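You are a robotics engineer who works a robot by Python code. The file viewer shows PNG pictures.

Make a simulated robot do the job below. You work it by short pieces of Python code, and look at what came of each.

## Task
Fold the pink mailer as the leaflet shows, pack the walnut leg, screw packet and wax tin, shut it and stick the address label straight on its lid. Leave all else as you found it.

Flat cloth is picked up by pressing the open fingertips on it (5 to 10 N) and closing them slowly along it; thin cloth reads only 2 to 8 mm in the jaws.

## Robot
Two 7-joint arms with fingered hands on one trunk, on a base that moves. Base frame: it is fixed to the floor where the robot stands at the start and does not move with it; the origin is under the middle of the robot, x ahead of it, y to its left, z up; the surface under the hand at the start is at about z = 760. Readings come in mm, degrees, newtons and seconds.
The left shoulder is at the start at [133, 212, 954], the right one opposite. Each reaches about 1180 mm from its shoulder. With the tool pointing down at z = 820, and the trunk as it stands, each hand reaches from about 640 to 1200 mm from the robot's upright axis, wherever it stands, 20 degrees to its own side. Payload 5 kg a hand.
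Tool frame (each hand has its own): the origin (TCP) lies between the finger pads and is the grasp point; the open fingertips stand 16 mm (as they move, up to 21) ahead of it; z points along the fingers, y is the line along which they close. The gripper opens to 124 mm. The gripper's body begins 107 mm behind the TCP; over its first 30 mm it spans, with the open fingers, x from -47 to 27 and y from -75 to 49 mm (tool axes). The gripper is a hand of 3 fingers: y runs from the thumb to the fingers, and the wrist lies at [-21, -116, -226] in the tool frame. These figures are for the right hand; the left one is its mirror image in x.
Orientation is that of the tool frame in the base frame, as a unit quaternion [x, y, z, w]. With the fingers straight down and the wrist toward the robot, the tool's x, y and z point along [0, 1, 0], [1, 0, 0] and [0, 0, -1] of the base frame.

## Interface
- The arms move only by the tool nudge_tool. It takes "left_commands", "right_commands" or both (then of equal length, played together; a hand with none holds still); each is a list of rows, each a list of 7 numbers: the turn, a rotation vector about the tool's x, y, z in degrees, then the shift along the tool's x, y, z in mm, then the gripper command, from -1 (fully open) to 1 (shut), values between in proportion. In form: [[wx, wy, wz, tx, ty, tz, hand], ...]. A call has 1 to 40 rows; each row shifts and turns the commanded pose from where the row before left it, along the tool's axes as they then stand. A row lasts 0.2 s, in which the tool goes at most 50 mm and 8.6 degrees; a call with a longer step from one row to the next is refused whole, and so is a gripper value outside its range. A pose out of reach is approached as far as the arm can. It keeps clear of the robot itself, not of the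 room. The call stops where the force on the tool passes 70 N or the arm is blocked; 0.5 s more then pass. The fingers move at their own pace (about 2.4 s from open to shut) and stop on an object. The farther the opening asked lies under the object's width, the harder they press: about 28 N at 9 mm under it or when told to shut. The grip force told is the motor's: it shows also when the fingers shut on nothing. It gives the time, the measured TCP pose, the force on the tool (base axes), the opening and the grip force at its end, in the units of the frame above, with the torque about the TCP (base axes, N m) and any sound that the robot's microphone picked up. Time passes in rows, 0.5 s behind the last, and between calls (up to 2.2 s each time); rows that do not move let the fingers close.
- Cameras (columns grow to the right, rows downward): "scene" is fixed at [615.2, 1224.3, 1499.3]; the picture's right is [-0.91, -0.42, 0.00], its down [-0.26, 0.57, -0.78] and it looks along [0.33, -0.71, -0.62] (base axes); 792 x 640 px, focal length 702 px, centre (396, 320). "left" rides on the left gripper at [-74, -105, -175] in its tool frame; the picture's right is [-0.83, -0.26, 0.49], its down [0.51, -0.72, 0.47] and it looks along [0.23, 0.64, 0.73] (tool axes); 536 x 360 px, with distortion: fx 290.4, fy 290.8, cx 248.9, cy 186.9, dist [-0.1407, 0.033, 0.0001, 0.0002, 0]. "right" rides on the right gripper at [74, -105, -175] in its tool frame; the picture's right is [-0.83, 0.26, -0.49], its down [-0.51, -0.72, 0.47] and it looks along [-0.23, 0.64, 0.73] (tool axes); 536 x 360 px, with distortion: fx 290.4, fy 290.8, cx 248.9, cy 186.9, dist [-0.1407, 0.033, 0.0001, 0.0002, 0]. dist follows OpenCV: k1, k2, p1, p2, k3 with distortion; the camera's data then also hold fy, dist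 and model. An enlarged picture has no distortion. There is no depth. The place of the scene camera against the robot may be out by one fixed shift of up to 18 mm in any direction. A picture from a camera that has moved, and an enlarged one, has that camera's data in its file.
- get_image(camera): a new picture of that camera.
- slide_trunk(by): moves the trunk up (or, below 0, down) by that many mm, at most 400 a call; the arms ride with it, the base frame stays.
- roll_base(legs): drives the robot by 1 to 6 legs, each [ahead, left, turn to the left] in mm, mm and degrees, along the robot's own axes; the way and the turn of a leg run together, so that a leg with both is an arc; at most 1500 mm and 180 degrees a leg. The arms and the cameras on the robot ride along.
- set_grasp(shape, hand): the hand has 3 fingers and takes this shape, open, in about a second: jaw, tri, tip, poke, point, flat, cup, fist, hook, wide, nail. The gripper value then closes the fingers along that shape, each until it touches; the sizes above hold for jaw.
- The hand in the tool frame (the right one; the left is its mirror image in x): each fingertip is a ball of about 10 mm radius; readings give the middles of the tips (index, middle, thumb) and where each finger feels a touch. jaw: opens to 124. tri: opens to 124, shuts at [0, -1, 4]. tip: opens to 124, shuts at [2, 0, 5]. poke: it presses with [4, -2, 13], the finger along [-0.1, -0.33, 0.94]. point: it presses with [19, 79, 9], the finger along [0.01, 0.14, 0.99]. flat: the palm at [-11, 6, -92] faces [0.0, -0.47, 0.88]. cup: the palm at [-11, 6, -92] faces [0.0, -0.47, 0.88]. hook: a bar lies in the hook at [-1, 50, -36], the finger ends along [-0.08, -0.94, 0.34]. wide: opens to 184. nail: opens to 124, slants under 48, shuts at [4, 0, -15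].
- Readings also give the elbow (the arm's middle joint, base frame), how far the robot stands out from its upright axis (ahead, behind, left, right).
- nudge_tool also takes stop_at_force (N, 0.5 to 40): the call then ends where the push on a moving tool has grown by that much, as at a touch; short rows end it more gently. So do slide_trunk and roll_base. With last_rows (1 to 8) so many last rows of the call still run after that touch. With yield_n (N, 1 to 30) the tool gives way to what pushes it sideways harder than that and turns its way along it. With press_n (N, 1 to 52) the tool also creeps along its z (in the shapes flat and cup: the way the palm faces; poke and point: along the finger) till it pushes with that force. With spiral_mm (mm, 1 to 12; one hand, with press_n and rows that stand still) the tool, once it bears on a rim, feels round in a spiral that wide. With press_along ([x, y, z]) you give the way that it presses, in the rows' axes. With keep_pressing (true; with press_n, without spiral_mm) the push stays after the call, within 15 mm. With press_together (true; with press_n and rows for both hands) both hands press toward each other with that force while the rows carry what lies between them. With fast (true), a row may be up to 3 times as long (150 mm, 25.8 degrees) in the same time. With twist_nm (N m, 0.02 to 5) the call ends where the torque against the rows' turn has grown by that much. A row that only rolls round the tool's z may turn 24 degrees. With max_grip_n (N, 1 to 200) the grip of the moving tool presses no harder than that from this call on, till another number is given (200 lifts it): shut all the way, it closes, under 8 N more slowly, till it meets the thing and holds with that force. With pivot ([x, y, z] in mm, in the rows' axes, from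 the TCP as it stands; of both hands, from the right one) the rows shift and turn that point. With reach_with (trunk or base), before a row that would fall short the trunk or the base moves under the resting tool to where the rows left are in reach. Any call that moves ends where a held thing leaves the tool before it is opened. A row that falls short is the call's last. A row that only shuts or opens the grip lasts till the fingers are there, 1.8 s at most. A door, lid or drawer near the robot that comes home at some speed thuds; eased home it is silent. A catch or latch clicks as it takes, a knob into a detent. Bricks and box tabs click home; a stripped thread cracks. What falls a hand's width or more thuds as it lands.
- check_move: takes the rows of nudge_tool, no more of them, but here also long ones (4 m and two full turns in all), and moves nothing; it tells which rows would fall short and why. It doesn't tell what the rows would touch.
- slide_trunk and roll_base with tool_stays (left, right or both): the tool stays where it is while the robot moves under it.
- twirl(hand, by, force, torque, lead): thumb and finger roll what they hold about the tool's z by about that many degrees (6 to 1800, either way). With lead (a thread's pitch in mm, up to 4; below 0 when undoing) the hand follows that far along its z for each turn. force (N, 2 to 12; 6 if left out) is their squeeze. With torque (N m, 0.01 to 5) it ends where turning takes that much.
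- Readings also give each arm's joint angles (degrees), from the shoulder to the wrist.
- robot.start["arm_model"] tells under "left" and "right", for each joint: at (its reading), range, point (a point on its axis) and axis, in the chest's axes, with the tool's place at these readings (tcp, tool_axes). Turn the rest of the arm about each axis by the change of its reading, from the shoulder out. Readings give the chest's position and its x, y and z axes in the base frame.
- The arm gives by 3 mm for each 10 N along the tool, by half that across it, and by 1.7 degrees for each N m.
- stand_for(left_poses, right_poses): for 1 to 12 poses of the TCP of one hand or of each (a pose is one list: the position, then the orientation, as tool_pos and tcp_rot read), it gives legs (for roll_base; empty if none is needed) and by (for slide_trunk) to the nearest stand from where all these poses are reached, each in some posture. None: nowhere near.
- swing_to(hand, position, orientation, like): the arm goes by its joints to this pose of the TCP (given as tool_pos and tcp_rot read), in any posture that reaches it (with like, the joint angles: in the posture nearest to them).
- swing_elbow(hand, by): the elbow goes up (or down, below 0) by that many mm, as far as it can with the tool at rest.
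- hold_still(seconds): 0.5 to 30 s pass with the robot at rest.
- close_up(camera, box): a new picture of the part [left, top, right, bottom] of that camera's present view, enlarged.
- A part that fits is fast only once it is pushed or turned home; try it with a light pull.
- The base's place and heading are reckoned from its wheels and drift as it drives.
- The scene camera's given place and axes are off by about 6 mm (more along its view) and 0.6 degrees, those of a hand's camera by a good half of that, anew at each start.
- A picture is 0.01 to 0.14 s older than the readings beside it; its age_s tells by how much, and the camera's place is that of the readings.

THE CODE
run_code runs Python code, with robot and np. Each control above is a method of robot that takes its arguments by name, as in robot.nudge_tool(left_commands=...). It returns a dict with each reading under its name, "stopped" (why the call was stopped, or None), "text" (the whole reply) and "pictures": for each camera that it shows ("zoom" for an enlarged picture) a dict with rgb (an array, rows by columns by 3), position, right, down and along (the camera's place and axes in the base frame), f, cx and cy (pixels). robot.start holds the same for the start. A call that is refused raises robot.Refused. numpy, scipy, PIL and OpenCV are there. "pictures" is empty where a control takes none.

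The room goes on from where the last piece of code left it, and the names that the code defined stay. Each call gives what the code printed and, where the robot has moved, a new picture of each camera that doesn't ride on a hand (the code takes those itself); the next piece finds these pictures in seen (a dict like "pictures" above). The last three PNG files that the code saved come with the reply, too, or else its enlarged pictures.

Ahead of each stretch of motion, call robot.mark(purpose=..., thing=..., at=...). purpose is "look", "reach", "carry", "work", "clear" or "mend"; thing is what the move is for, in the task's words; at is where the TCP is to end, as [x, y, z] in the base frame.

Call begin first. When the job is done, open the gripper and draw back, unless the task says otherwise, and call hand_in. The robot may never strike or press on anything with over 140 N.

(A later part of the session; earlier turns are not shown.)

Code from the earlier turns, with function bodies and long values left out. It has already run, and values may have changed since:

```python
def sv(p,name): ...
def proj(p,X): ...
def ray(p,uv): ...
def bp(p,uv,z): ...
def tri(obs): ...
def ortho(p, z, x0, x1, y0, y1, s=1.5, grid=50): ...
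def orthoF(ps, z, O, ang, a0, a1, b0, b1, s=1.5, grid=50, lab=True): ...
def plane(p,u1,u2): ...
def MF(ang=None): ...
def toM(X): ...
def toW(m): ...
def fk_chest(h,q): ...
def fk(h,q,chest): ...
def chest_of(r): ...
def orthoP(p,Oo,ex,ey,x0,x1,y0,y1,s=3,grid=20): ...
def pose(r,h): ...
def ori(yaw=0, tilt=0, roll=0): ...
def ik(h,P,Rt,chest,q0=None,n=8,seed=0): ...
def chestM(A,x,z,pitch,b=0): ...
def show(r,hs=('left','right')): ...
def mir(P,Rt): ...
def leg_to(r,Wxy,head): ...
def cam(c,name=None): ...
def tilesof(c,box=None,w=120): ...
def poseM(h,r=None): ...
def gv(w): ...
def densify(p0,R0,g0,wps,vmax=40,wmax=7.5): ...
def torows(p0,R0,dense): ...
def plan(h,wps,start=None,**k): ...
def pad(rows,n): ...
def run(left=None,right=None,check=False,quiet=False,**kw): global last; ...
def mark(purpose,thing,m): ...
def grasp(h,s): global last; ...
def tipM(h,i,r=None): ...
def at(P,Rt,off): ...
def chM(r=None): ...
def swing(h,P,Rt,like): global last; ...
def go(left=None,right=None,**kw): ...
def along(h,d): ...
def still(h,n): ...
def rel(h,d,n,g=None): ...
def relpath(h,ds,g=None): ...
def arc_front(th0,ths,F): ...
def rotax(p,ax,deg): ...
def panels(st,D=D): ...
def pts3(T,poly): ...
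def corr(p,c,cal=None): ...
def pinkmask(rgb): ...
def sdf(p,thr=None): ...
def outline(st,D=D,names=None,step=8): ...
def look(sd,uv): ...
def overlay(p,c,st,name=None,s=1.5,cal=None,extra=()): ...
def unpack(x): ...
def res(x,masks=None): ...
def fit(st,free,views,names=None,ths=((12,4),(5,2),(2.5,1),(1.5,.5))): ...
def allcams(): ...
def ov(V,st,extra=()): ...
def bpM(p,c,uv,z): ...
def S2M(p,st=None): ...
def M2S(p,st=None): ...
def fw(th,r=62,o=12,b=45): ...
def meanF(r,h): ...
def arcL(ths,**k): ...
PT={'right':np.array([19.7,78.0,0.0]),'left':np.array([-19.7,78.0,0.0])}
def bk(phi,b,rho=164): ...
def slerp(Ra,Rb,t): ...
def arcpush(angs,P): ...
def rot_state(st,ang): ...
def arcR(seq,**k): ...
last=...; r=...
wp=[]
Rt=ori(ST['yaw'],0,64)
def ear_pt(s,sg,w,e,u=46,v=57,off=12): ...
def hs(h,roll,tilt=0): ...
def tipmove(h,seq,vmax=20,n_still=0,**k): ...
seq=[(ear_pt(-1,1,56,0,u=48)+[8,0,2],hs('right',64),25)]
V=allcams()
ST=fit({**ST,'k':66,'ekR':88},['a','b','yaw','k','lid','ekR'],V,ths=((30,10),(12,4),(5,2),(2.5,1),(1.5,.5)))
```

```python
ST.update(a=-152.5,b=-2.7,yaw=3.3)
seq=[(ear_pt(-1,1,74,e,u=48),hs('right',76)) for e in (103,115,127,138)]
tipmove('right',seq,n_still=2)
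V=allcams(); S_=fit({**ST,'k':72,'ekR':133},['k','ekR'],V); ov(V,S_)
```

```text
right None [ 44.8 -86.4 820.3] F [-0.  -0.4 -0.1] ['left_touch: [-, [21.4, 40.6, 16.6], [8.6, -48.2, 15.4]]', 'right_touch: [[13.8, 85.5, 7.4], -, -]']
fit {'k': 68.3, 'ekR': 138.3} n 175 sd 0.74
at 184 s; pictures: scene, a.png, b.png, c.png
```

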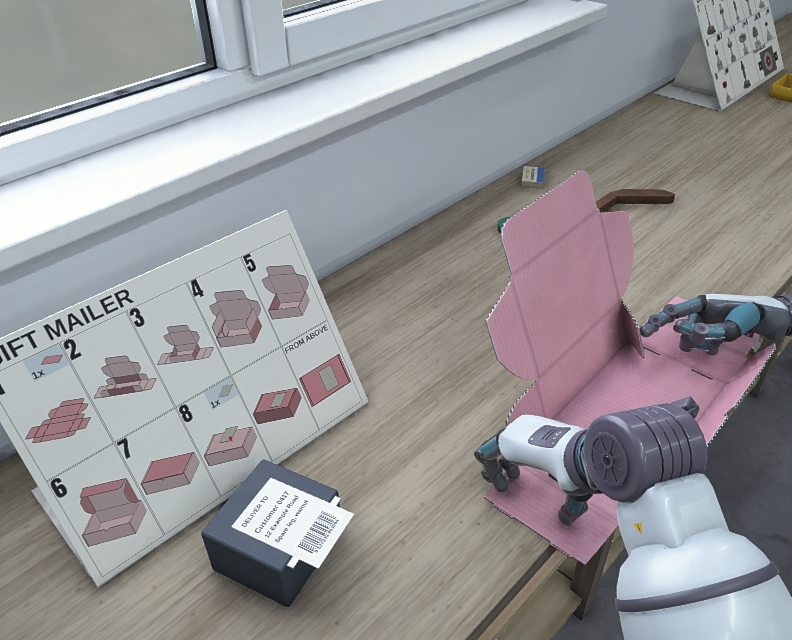

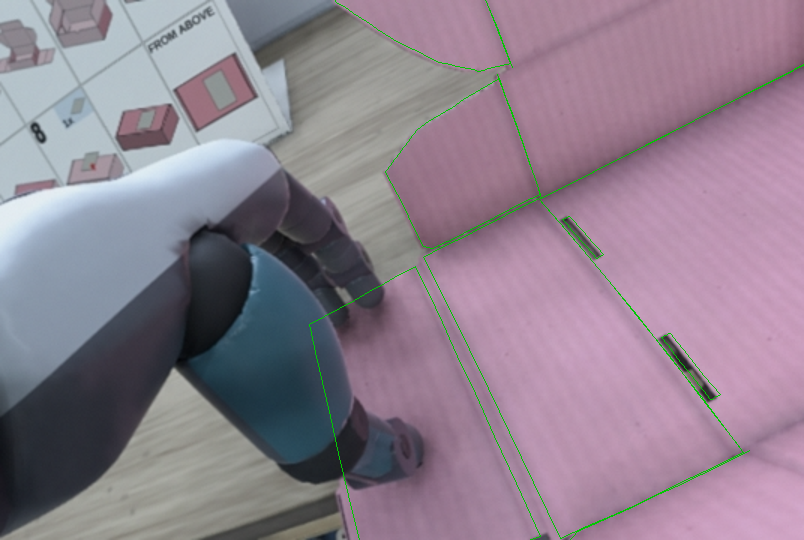

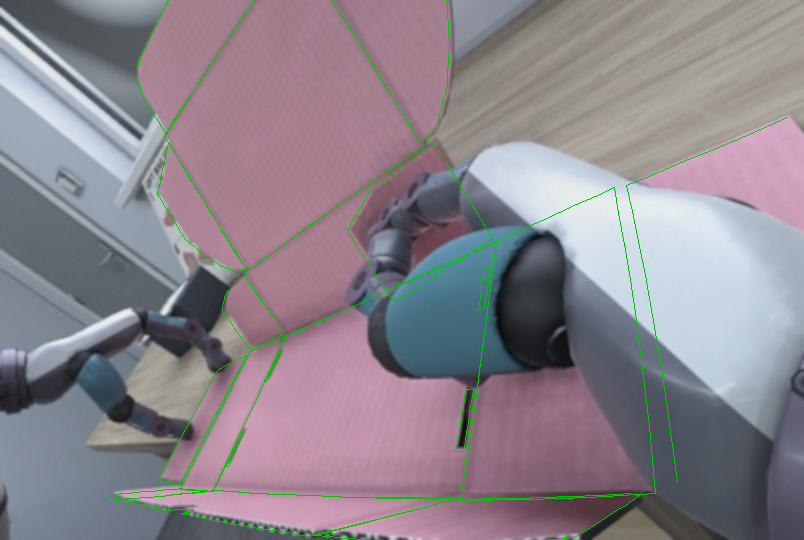

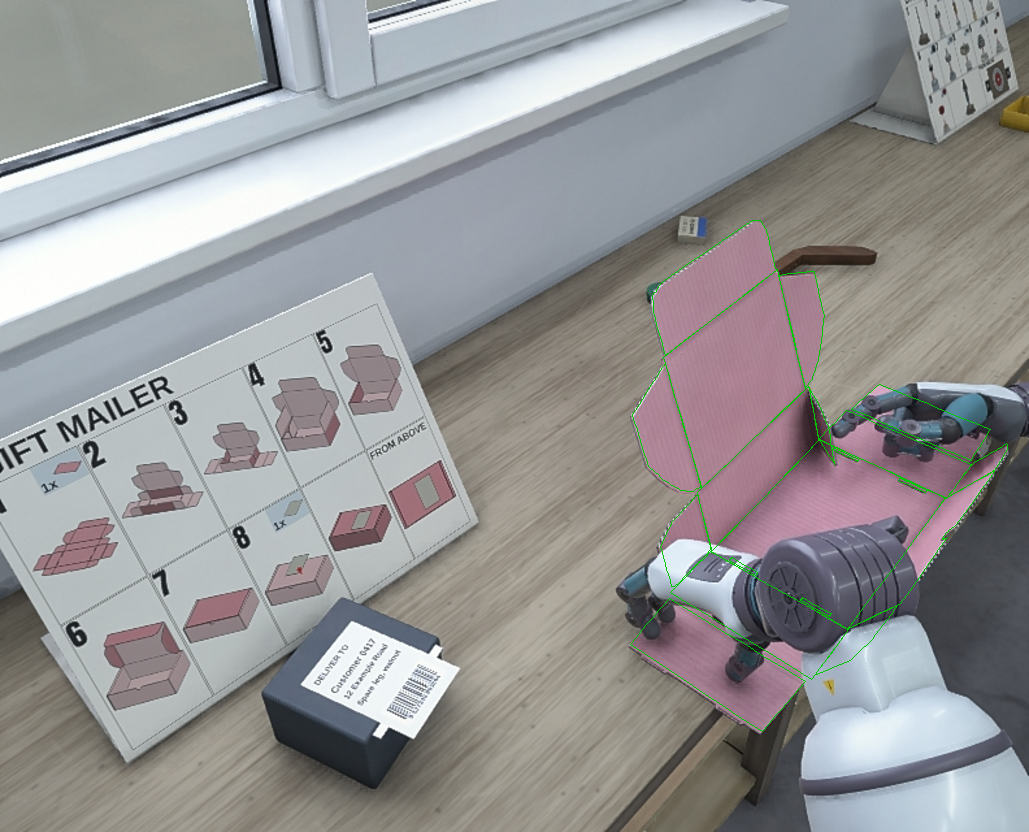

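```python
seq=[(ear_pt(-1,1,72,e,u=48,v=58),hs('right',76),8) for e in (148,158)]
tipmove('right',seq,n_still=3)
V=allcams(); S_=fit({**ST,'k':62,'ekR':145},['k','ekR'],V); ov(V,S_)
```

```text
right None [ 64.3 -76.3 818.6] F [-0.3 -0.1  0.3] ['left_touch: [-, [21.9, 41.1, 14.4], [8.1, -47.6, 14.6]]', 'right_touch: [[13.9, 87.6, 7.3], -, -]']
fit {'k': 59.1, 'ekR': 150.9} n 181 sd 0.72
at 185 s; pictures: scene, a.png, b.png, c.png
```

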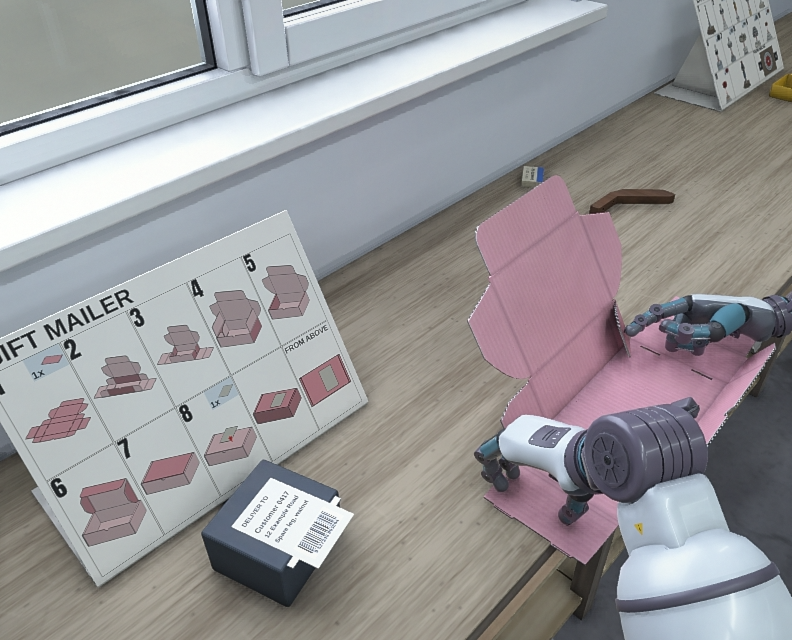

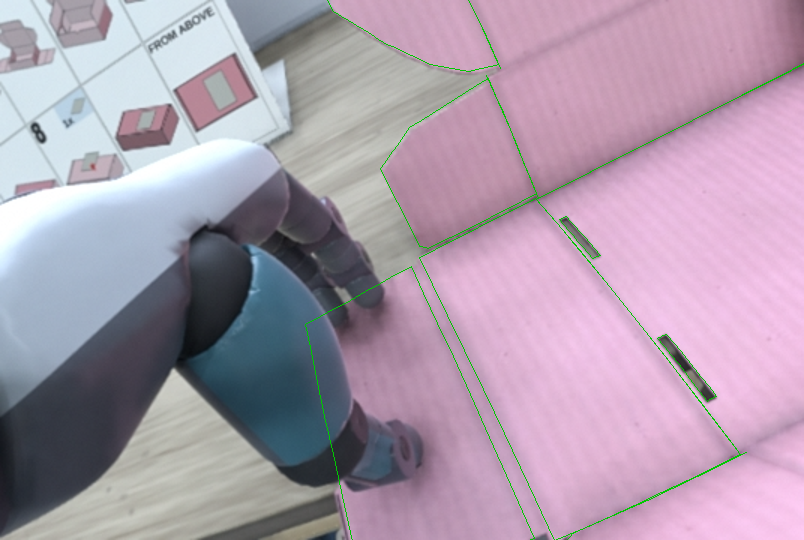

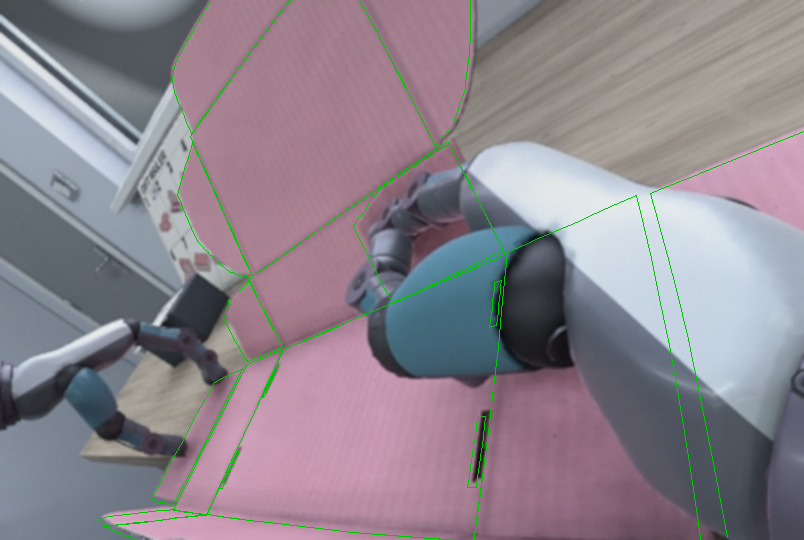

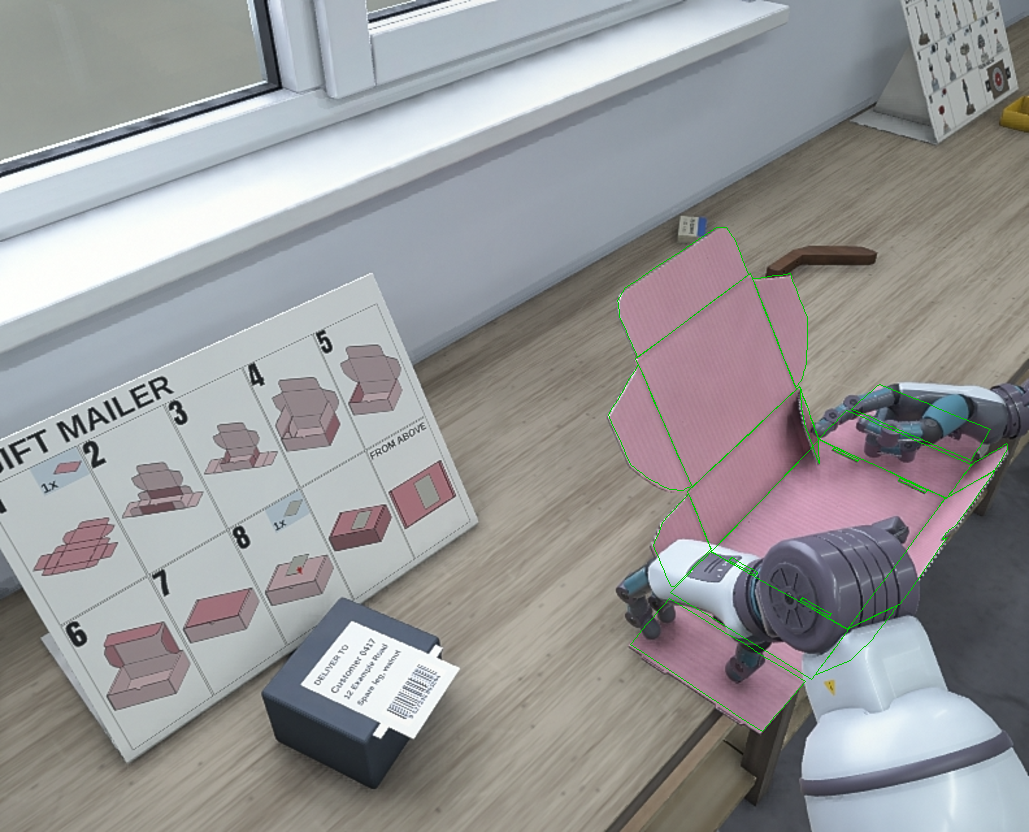

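```python
seq=[(ear_pt(-1,1,66,e,u=46),hs('right',74),26) for e in (135,110,85,62)]
seq+=[(S2M((40,-195,815)),hs('right',70),30),(S2M((-40,-218,810)),hs('right',68),40),(S2M((-122,-214,800)),hs('right',66),40),(ear_pt(-1,-1,61,0,u=47)+[-7,0,0],hs('right',66),18)]
mark('reach','pink mailer',ear_pt(-1,-1,61,0))
tipmove('right',seq)
V=allcams(); S_=fit({**ST,'k':58,'ekR':75},['k','ekR','f'],V,ths=((20,8),(12,4),(5,2),(2.5,1),(1.5,.5))); ov(V,S_)
```

```text
right None [-121.9 -177.3  797.5] F [ 0.1  0.  -0.9] ['left_touch: [-, [20.6, 40.8, 16.0], [7.9, -47.1, 15.4]]']
fit {'k': 59.1, 'ekR': 64.1, 'f': 60.5} n 240 sd 0.72
at 188 s; pictures: scene, a.png, b.png, c.png
```

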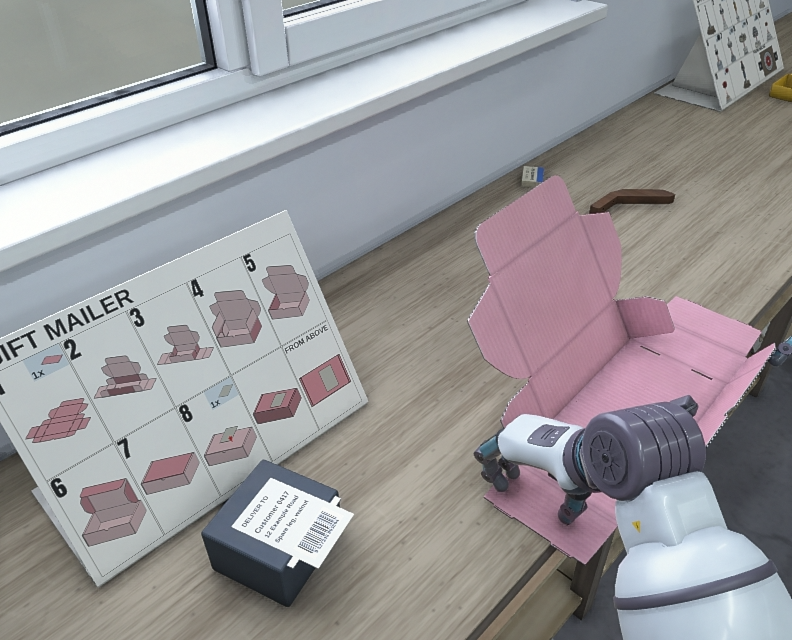

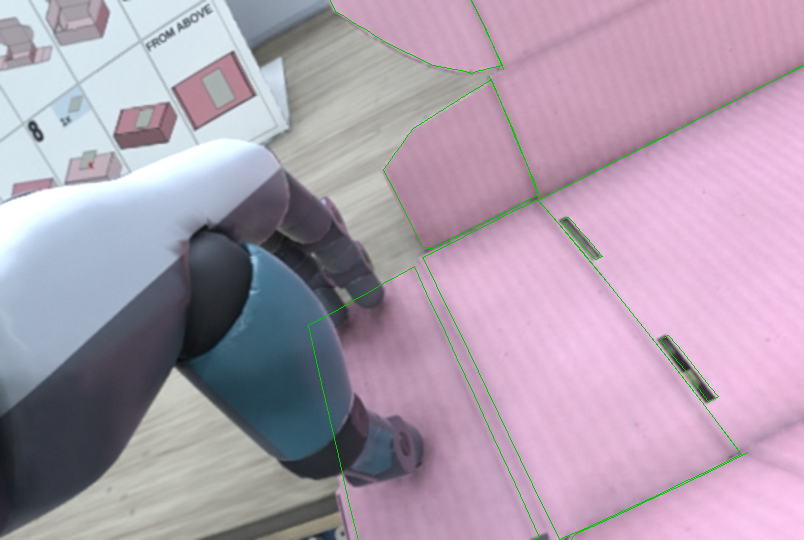

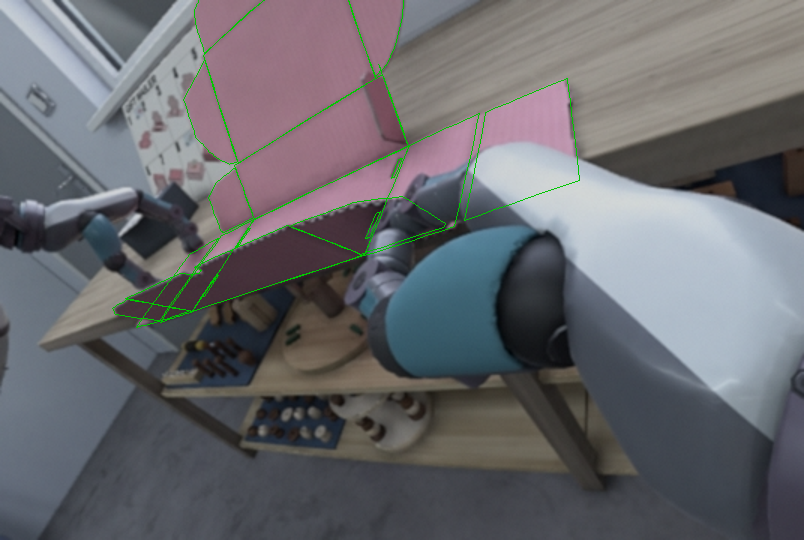

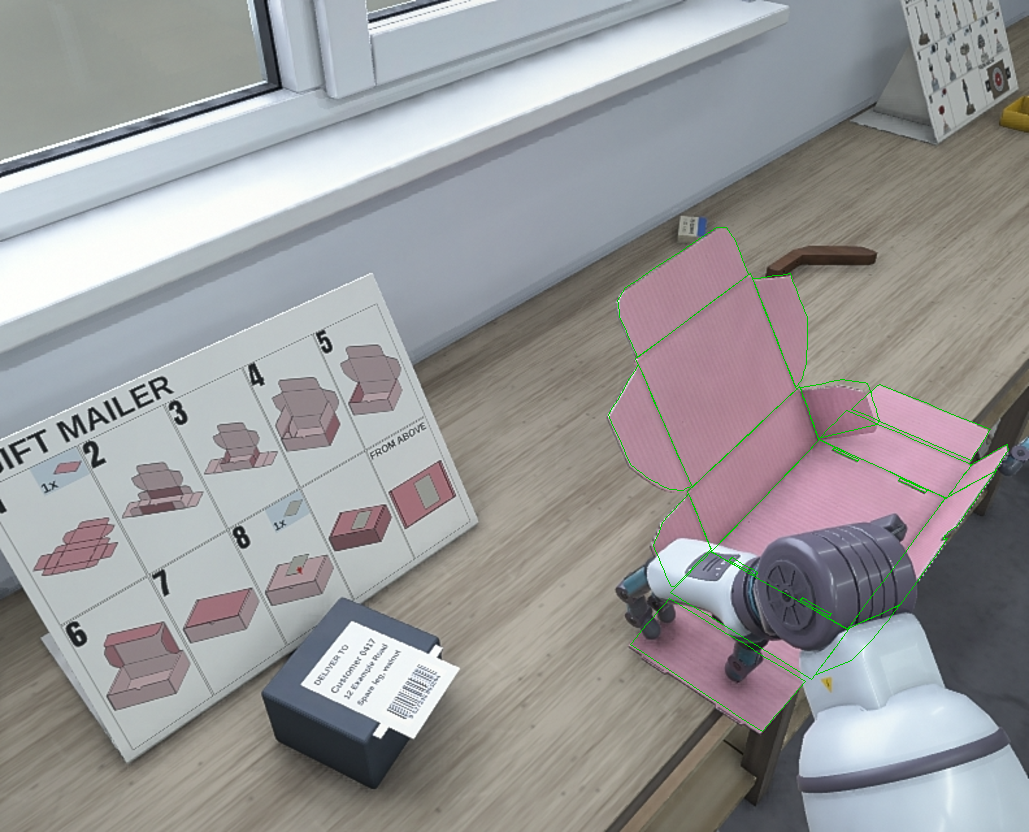

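```python
ST.update(k=59,ekR=66,f=61)
mark('work','pink mailer',ear_pt(-1,-1,72,148))
seq=[]
for e,w,ro,ti in [(0,65,66,0),(8,70,67,0),(20,73,68,-2),(35,74,70,-5),(50,74,72,-9),(65,74,74,-14),(80,74,75,-19),(94,74,75,-24),(108,74,75,-29),(122,73,75,-34),(135,72,75,-38),(147,72,75,-40),(156,72,75,-41)]:
    seq.append((ear_pt(-1,-1,w,e,u=45,v=58),hs('right',ro,ti)))
tipmove('right',seq,n_still=2)
V=allcams(); S_=fit({**ST,'efR':140},['f','efR'],V,ths=((20,8),(12,4),(5,2),(2.5,1),(1.5,.5))); ov(V,S_)
```

```text
right None [-59.9 -78.  816.1] F [ 0.2 -0.8  0.4] ['left_touch: [-, [22.9, 40.8, 14.6], [7.5, -46.8, 15.4]]', 'right_touch: [[16.7, 75.5, 8.2], -, -]']
fit {'f': 73.2, 'efR': 154.1} n 184 sd 0.86
at 192 s; pictures: scene, a.png, b.png, c.png
```

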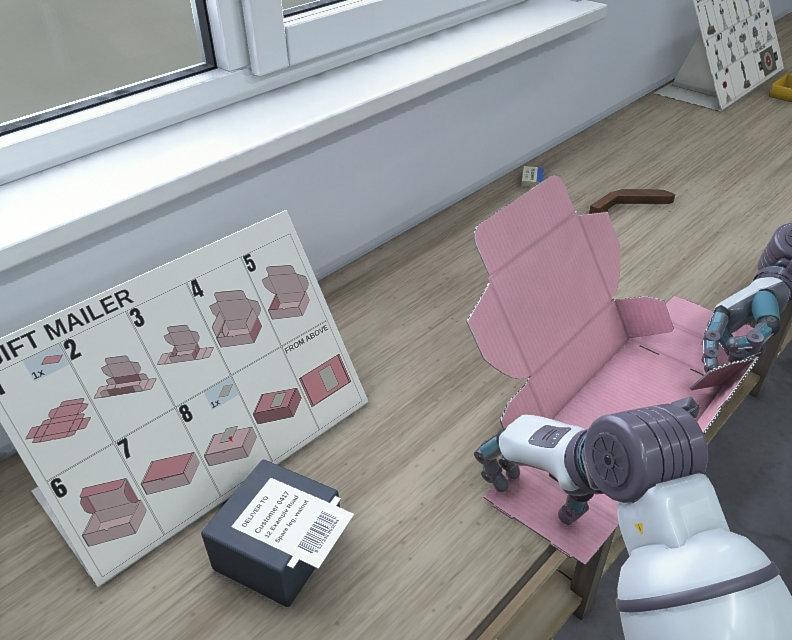

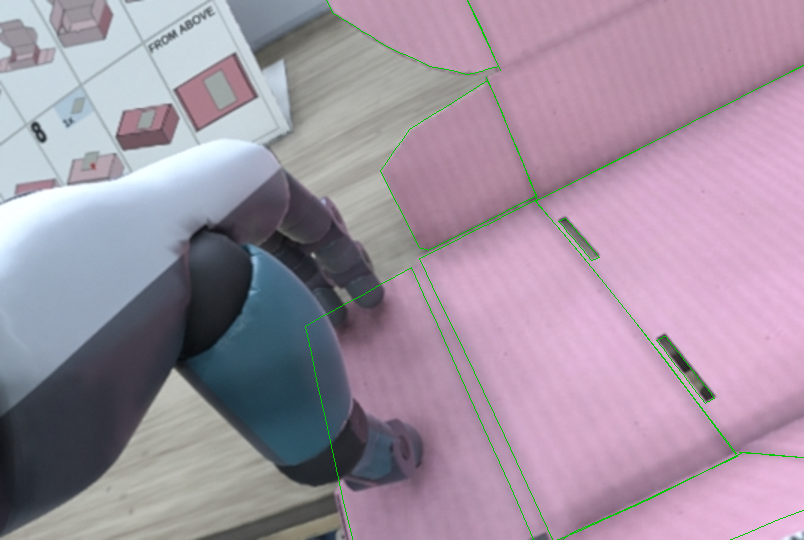

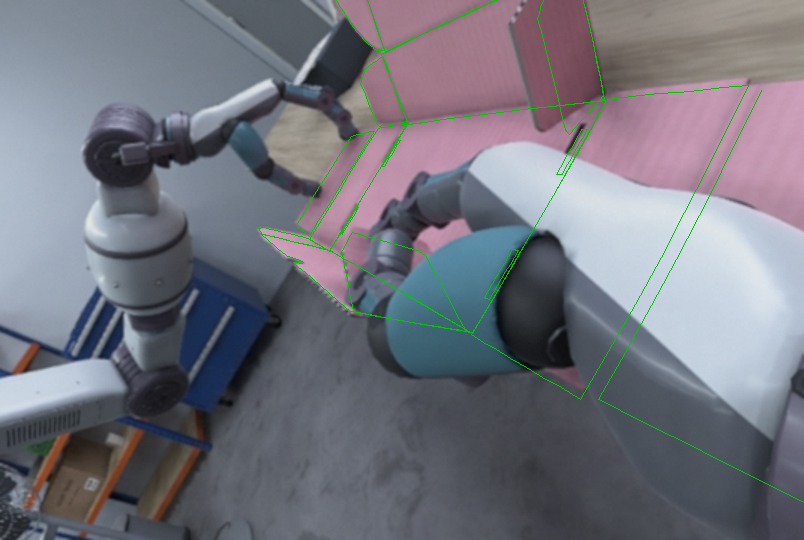

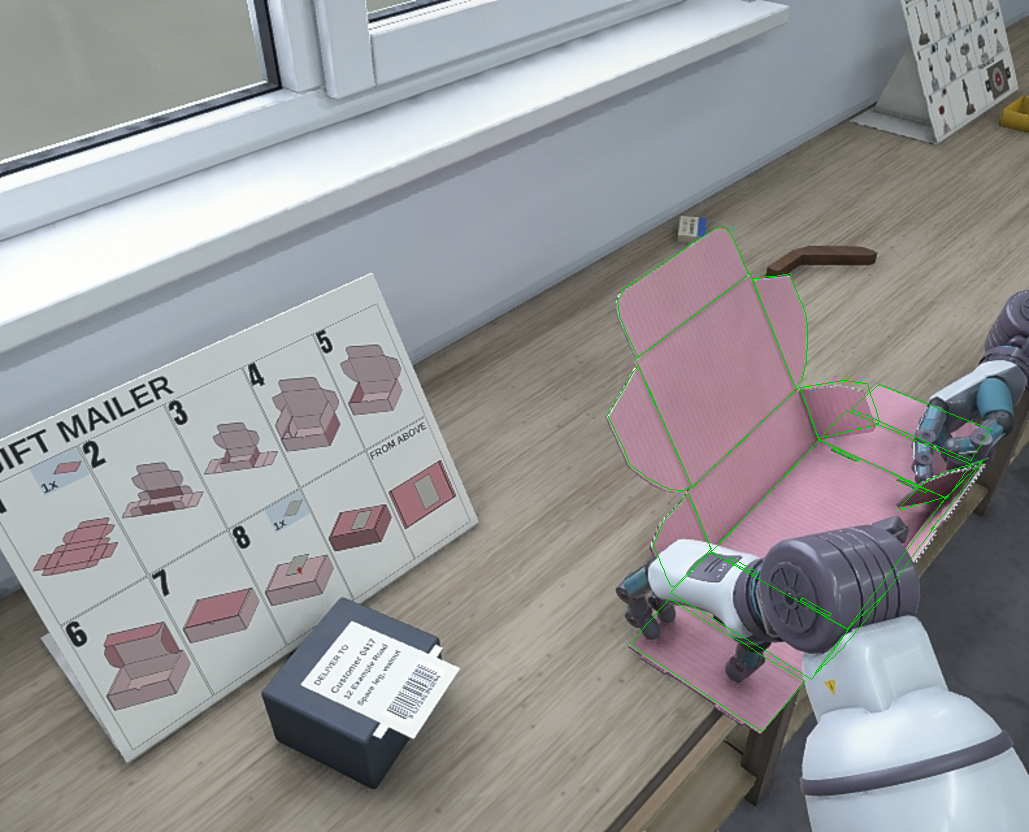

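```python
seq=[(ear_pt(-1,-1,72,e,u=45,v=58),hs('right',75,ti),26) for e,ti in ((135,-38),(110,-30),(85,-22),(62,-15))]
seq+=[(S2M((-85,-190,812)),hs('right',78,-8),25)]
mark('clear','pink mailer',S2M((-85,-190,812)))
tipmove('right',seq)
seq=[(S2M((-105,-200,790)),hs('right',84,-3),28),(S2M((-103,-190,743)),hs('right',90,0),25),(S2M((-80,-186,743)),hs('right',90,0),15)]
rr=plan('right',[(at(x[0],x[1],PT['right']),x[1],-1,x[2]) for x in seq])
Rl=ori(ST['yaw'],0,0); gl=gv(30); p0=poseM('left')[0]
rl=plan('left',[(p0+[0,0,10],None,None,10),(S2M((12,225,825)),Rl,gv(45),30),(S2M((2,30,825)),Rl,gl,42),(S2M((2,15,784)),Rl,gl,20)])
mark('reach','pink mailer',S2M((2,15,780)))
go(rl,rr)
r=run(left=still('left',7),press_n=25,press_along=along('left',(0,0,-1)),keep_pressing=True); print([M2S(tipM('left',i)).round(1) for i in range(3)])
V=allcams(); ST=fit({**ST,'efR':72,'ekR':75,'f':66},['a','b','yaw','k','f','efR','ekR'],V,ths=((15,6),(8,3),(5,2),(2.5,1),(1.5,.5))); ov(V,ST)
```

```text
right None [ -85.1 -189.   811.1] F [-0.5  0.4 -0.1] ['left_touch: [-, [21.3, 41.3, 16.4], [7.6, -47.1, 15.6]]']
t 197.5 stopped: None
left M [-150.9   12.6  779.1] y [ 1.    0.06 -0.02] z [-0.02 -0.01 -1.  ] F [-0.1  6.3 22.7] w 28.8 gf 0.1 q [62, 14, -37, 110, 6, -99, 43]
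right M [-300.4 -198.3  724.5] y [ 1.    0.06 -0.  ] z [-0.06  1.    0.  ] F [-0.4 -0.  -0.2] w 0.1 gf 0.2 q [20, 33, -3, 99, 126, -50, -7]
  | left_touch: [[-12.1, 24.0, 15.7], [13.4, 21.7, 15.1], [-4.3, -28.9, 16.8]]
  | left joints allow a turn about the tool's z of: [230.0, -70.0]
  | right joints allow a turn about the tool's z of: [200.0, -150.0]
t 199.4 stopped: None
left M [-150.7   12.2  778.8] y [ 1.    0.06 -0.01] z [-0.01 -0.01 -1.  ] F [-2.   5.9 24. ] w 31.1 gf 0.0 q [62, 14, -37, 110, 6, -98, 43]
  | left_mean force: [0.01, 6.34, 24.5]
  | left_still pressing with: 25
  | left_touch: [[-13.1, 24.3, 15.0], [15.4, 20.8, 15.2], [-4.1, -27.8, 16.5]]
  | right_mean force: [0.02, 0.02, 0.09]
  | left joints allow a turn about the tool's z of: [230.0, -70.0]
[array([ 26.5,   5.6, 775.5]), array([ 27.7,  29.3, 774.4]), array([-21.4,  15.2, 776.4])]
fit {'a': -152.9, 'b': -3.3, 'yaw': 4.0, 'k': 59.5, 'f': 69.3, 'efR': 74.1, 'ekR': 77.0} n 227 sd 0.67
at 199 s; pictures: scene, a.png, b.png, c.png
```

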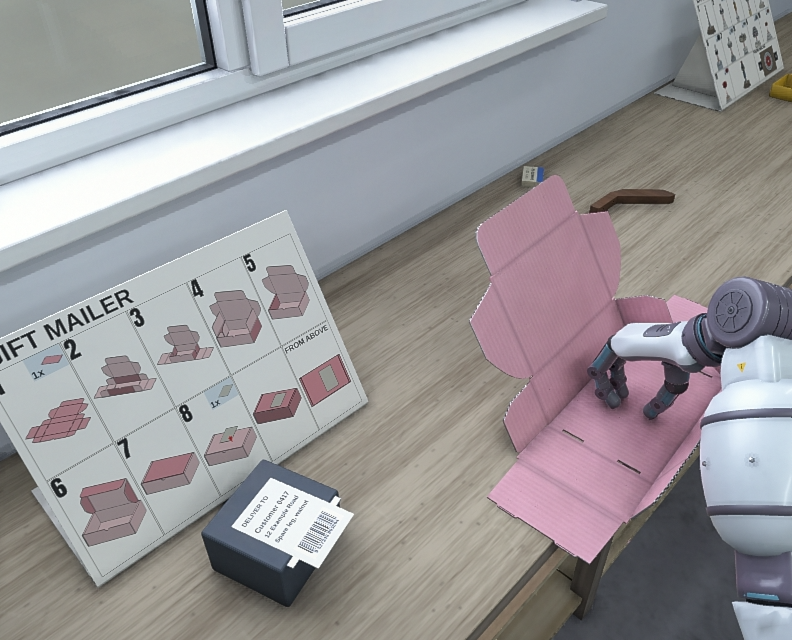

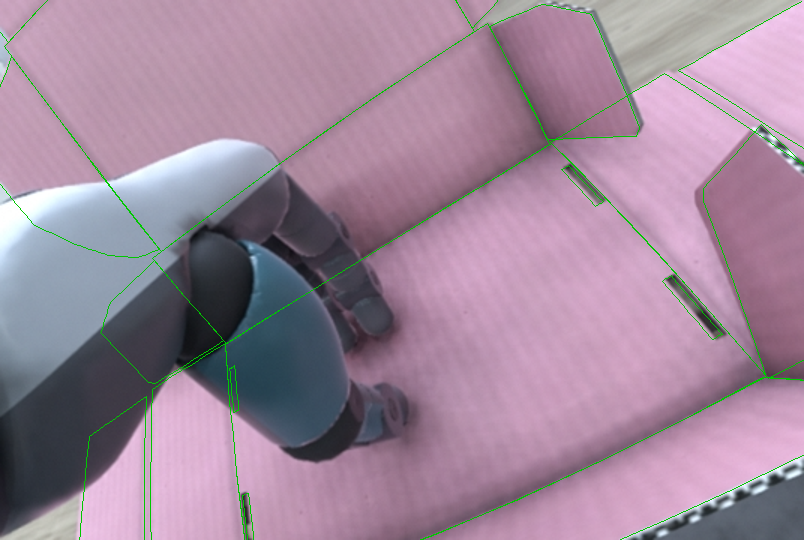

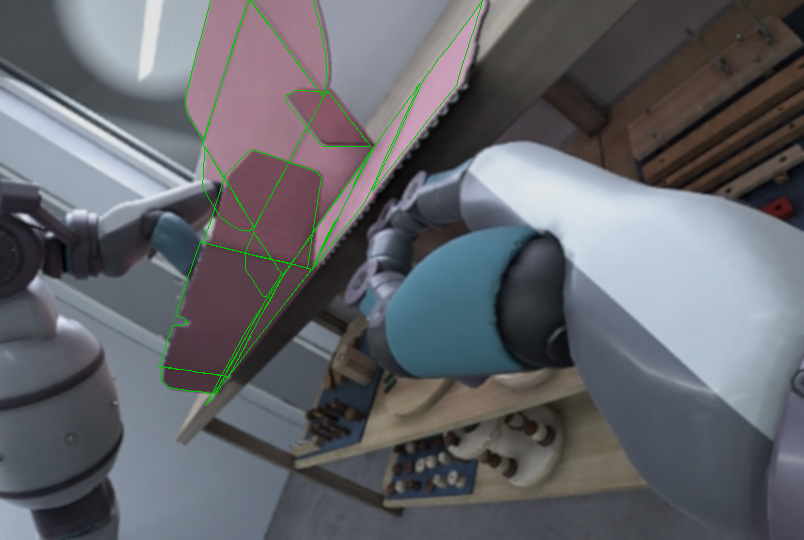

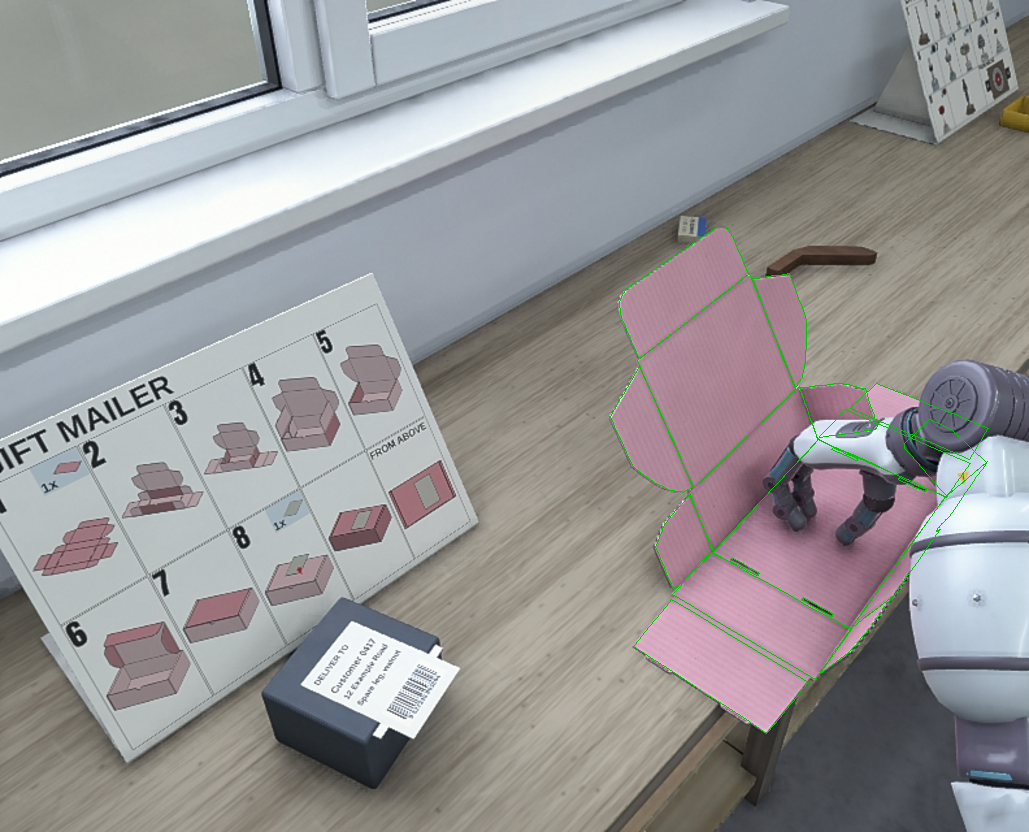

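```python
import inspect
print(ST)
print(last['text'])
V=allcams()
ov(V,ST)
```

```text
{'a': -152.9, 'b': -3.3, 'yaw': 4.0, 'f': 69.3, 'pitch': 0, 'piv': -43, 'k': 59.5, 'lid': -2.5, 'dR': 4.1, 'ekR': 77.0, 'efR': 74.1}
time: 199.4
left_tool_pos: [606.1, 427.2, 778.8]
left_tcp_rot: [0.804, 0.595, -0.008, -0.002]
left_ft_force: [0.2, 6.2, 24.0]
left_mean force: [0.01, 6.34, 24.5]
left_still pressing with: 25
left_ft_torque: [-0.04, -0.39, 0.09]
left_gripper_width: 31.1
left_grip_force: 0.0
left_shape: jaw
left_fingertips: [[-9.2, 23.9, 3.1], [14.5, 25.2, 3.9], [0.5, -24.0, 2.7]]
left_touch: [[-13.1, 24.3, 15.0], [15.4, 20.8, 15.2], [-4.1, -27.8, 16.5]]
left_joint angles: [62.0, 13.6, -37.1, 110.4, 5.9, -98.5, 42.8]
left_elbow: [357.2, 836.3, 781.3]
right_tool_pos: [392.5, 282.1, 724.0]
right_tcp_rot: [0.567, 0.421, 0.568, -0.422]
right_ft_force: [0.1, 0.2, -0.8]
right_mean force: [0.02, 0.02, 0.09]
right_ft_torque: [0.05, 0.03, -0.02]
right_gripper_width: 0.1
right_grip_force: 0.0
right_shape: point
right_fingertips: [[18.5, 78.1, 0.3], [-13.7, -9.5, -69.5], [22.9, 37.3, -32.5]]
right_joint angles: [20.6, 32.9, -2.7, 98.4, 126.1, -50.6, -6.6]
right_elbow: [-201.1, 219.2, 770.7]
left joints allow a turn about the tool's z of: [230.0, -70.0]
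trunk travel left (down, up): [-368.0, 195.0]
robot x, y, heading: [-77.4, 674.3, -20.7]
stands out: [797.0, 282.0, 387.0, 553.0]
chest position: [-13.2, 655.0, 1185.8]
chest axes: [[0.797, -0.3035, -0.5222], [0.3556, 0.9346, -0.0004], [0.4882, -0.1853, 0.8528]]
at 199 s; pictures: a.png, b.png, c.png
```

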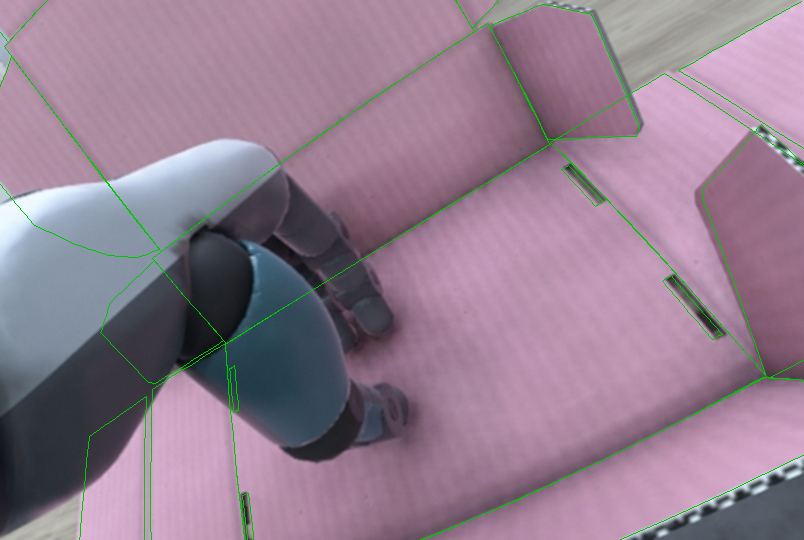

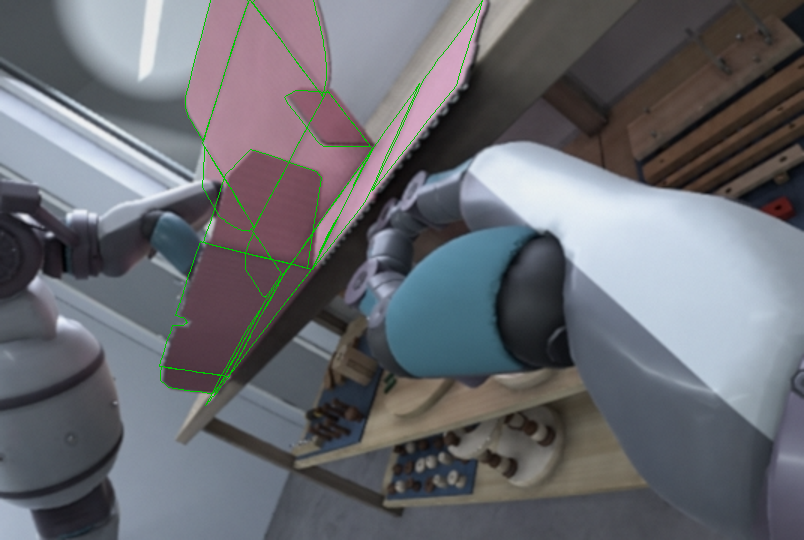

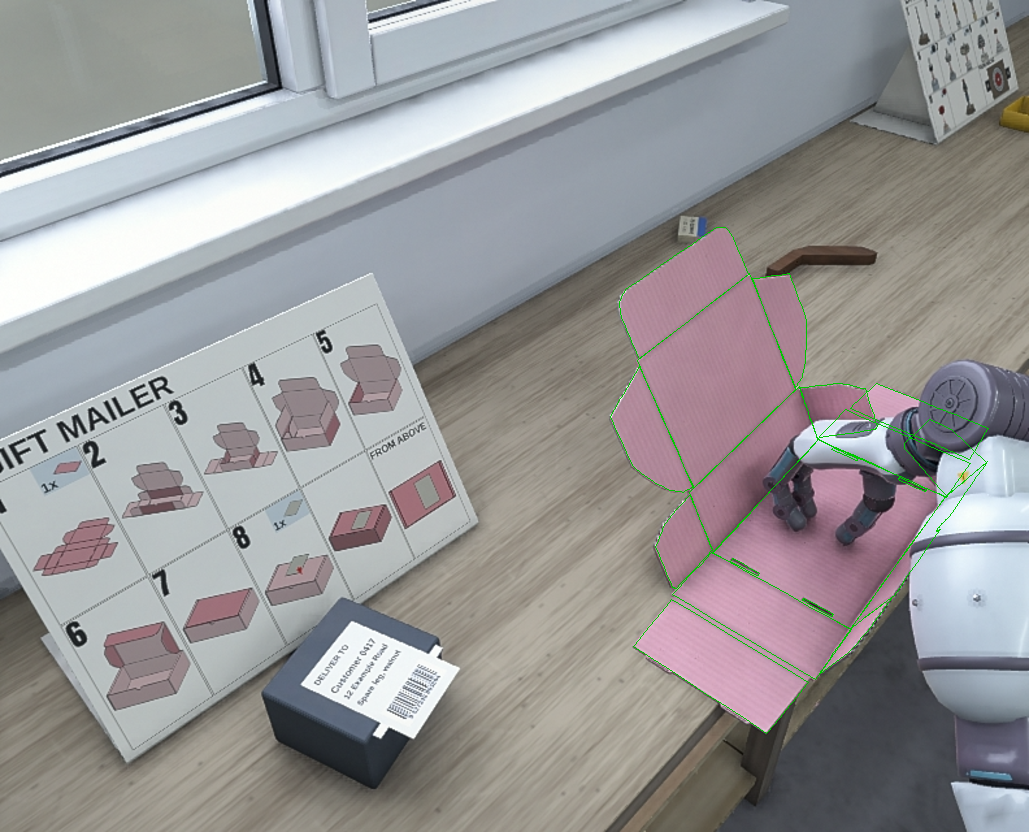

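```python
def side_pt(s,phi,a_s=-66,rho=60,off=13):
    ph=np.radians(phi); d=np.array([0,s*np.cos(ph),np.sin(ph)]); n=np.array([0,s*np.sin(ph),-np.cos(ph)])
    return S2M(np.array([a_s,s*124.6,763.])+rho*d+off*n)
mark('work','pink mailer: right side wall',at(side_pt(-1,60),hs('right',90,0),PT['right']))
seq=[(S2M([-66,-185,745]),hs('right',90,0),15)]+[(side_pt(-1,ph),hs('right',90,0),10) for ph in (10,20,30,40,50,60)]
r=tipmove('right',seq,n_still=2)
show(last,['left'])
V=allcams()
ST['oR']=60
s2=fit(ST,['a','b','yaw','oR','iR'],V)
ov(V,s2)
```

```text
right None [ -66.1 -166.3  807.8] F [ 0.6 -1.  -1.7] ['left_touch: [[-14.2, 26.6, 16.3], [13.5, 21.8, 16.4], -]', 'right_touch: [[26.4, 86.2, 6.9], -, -]']
t 202.8 stopped: None
left M [-149.8   10.9  780. ] y [ 1.    0.06 -0.01] z [-0.01 -0.01 -1.  ] F [-3.4  5.1 24.6] w 31.0 gf 0.0 q [62, 14, -37, 110, 6, -98, 43]
  | left_mean force: [-1.65, 5.58, 24.23]
  | left_still pressing with: 25
  | left_touch: [[-14.2, 26.6, 16.3], [13.5, 21.8, 16.4], -]
  | right_mean force: [0.17, -1.13, -1.71]
  | right_touch: [[26.4, 86.2, 6.9], -, -]
  | right joints allow a turn about the tool's z of: [190.0, -160.0]
fit {'a': -152.6, 'b': -3.8, 'yaw': 4.0, 'oR': 53.3, 'iR': 17.9} n 260 sd 0.81
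at 203 s; pictures: scene, a.png, b.png, c.png
```

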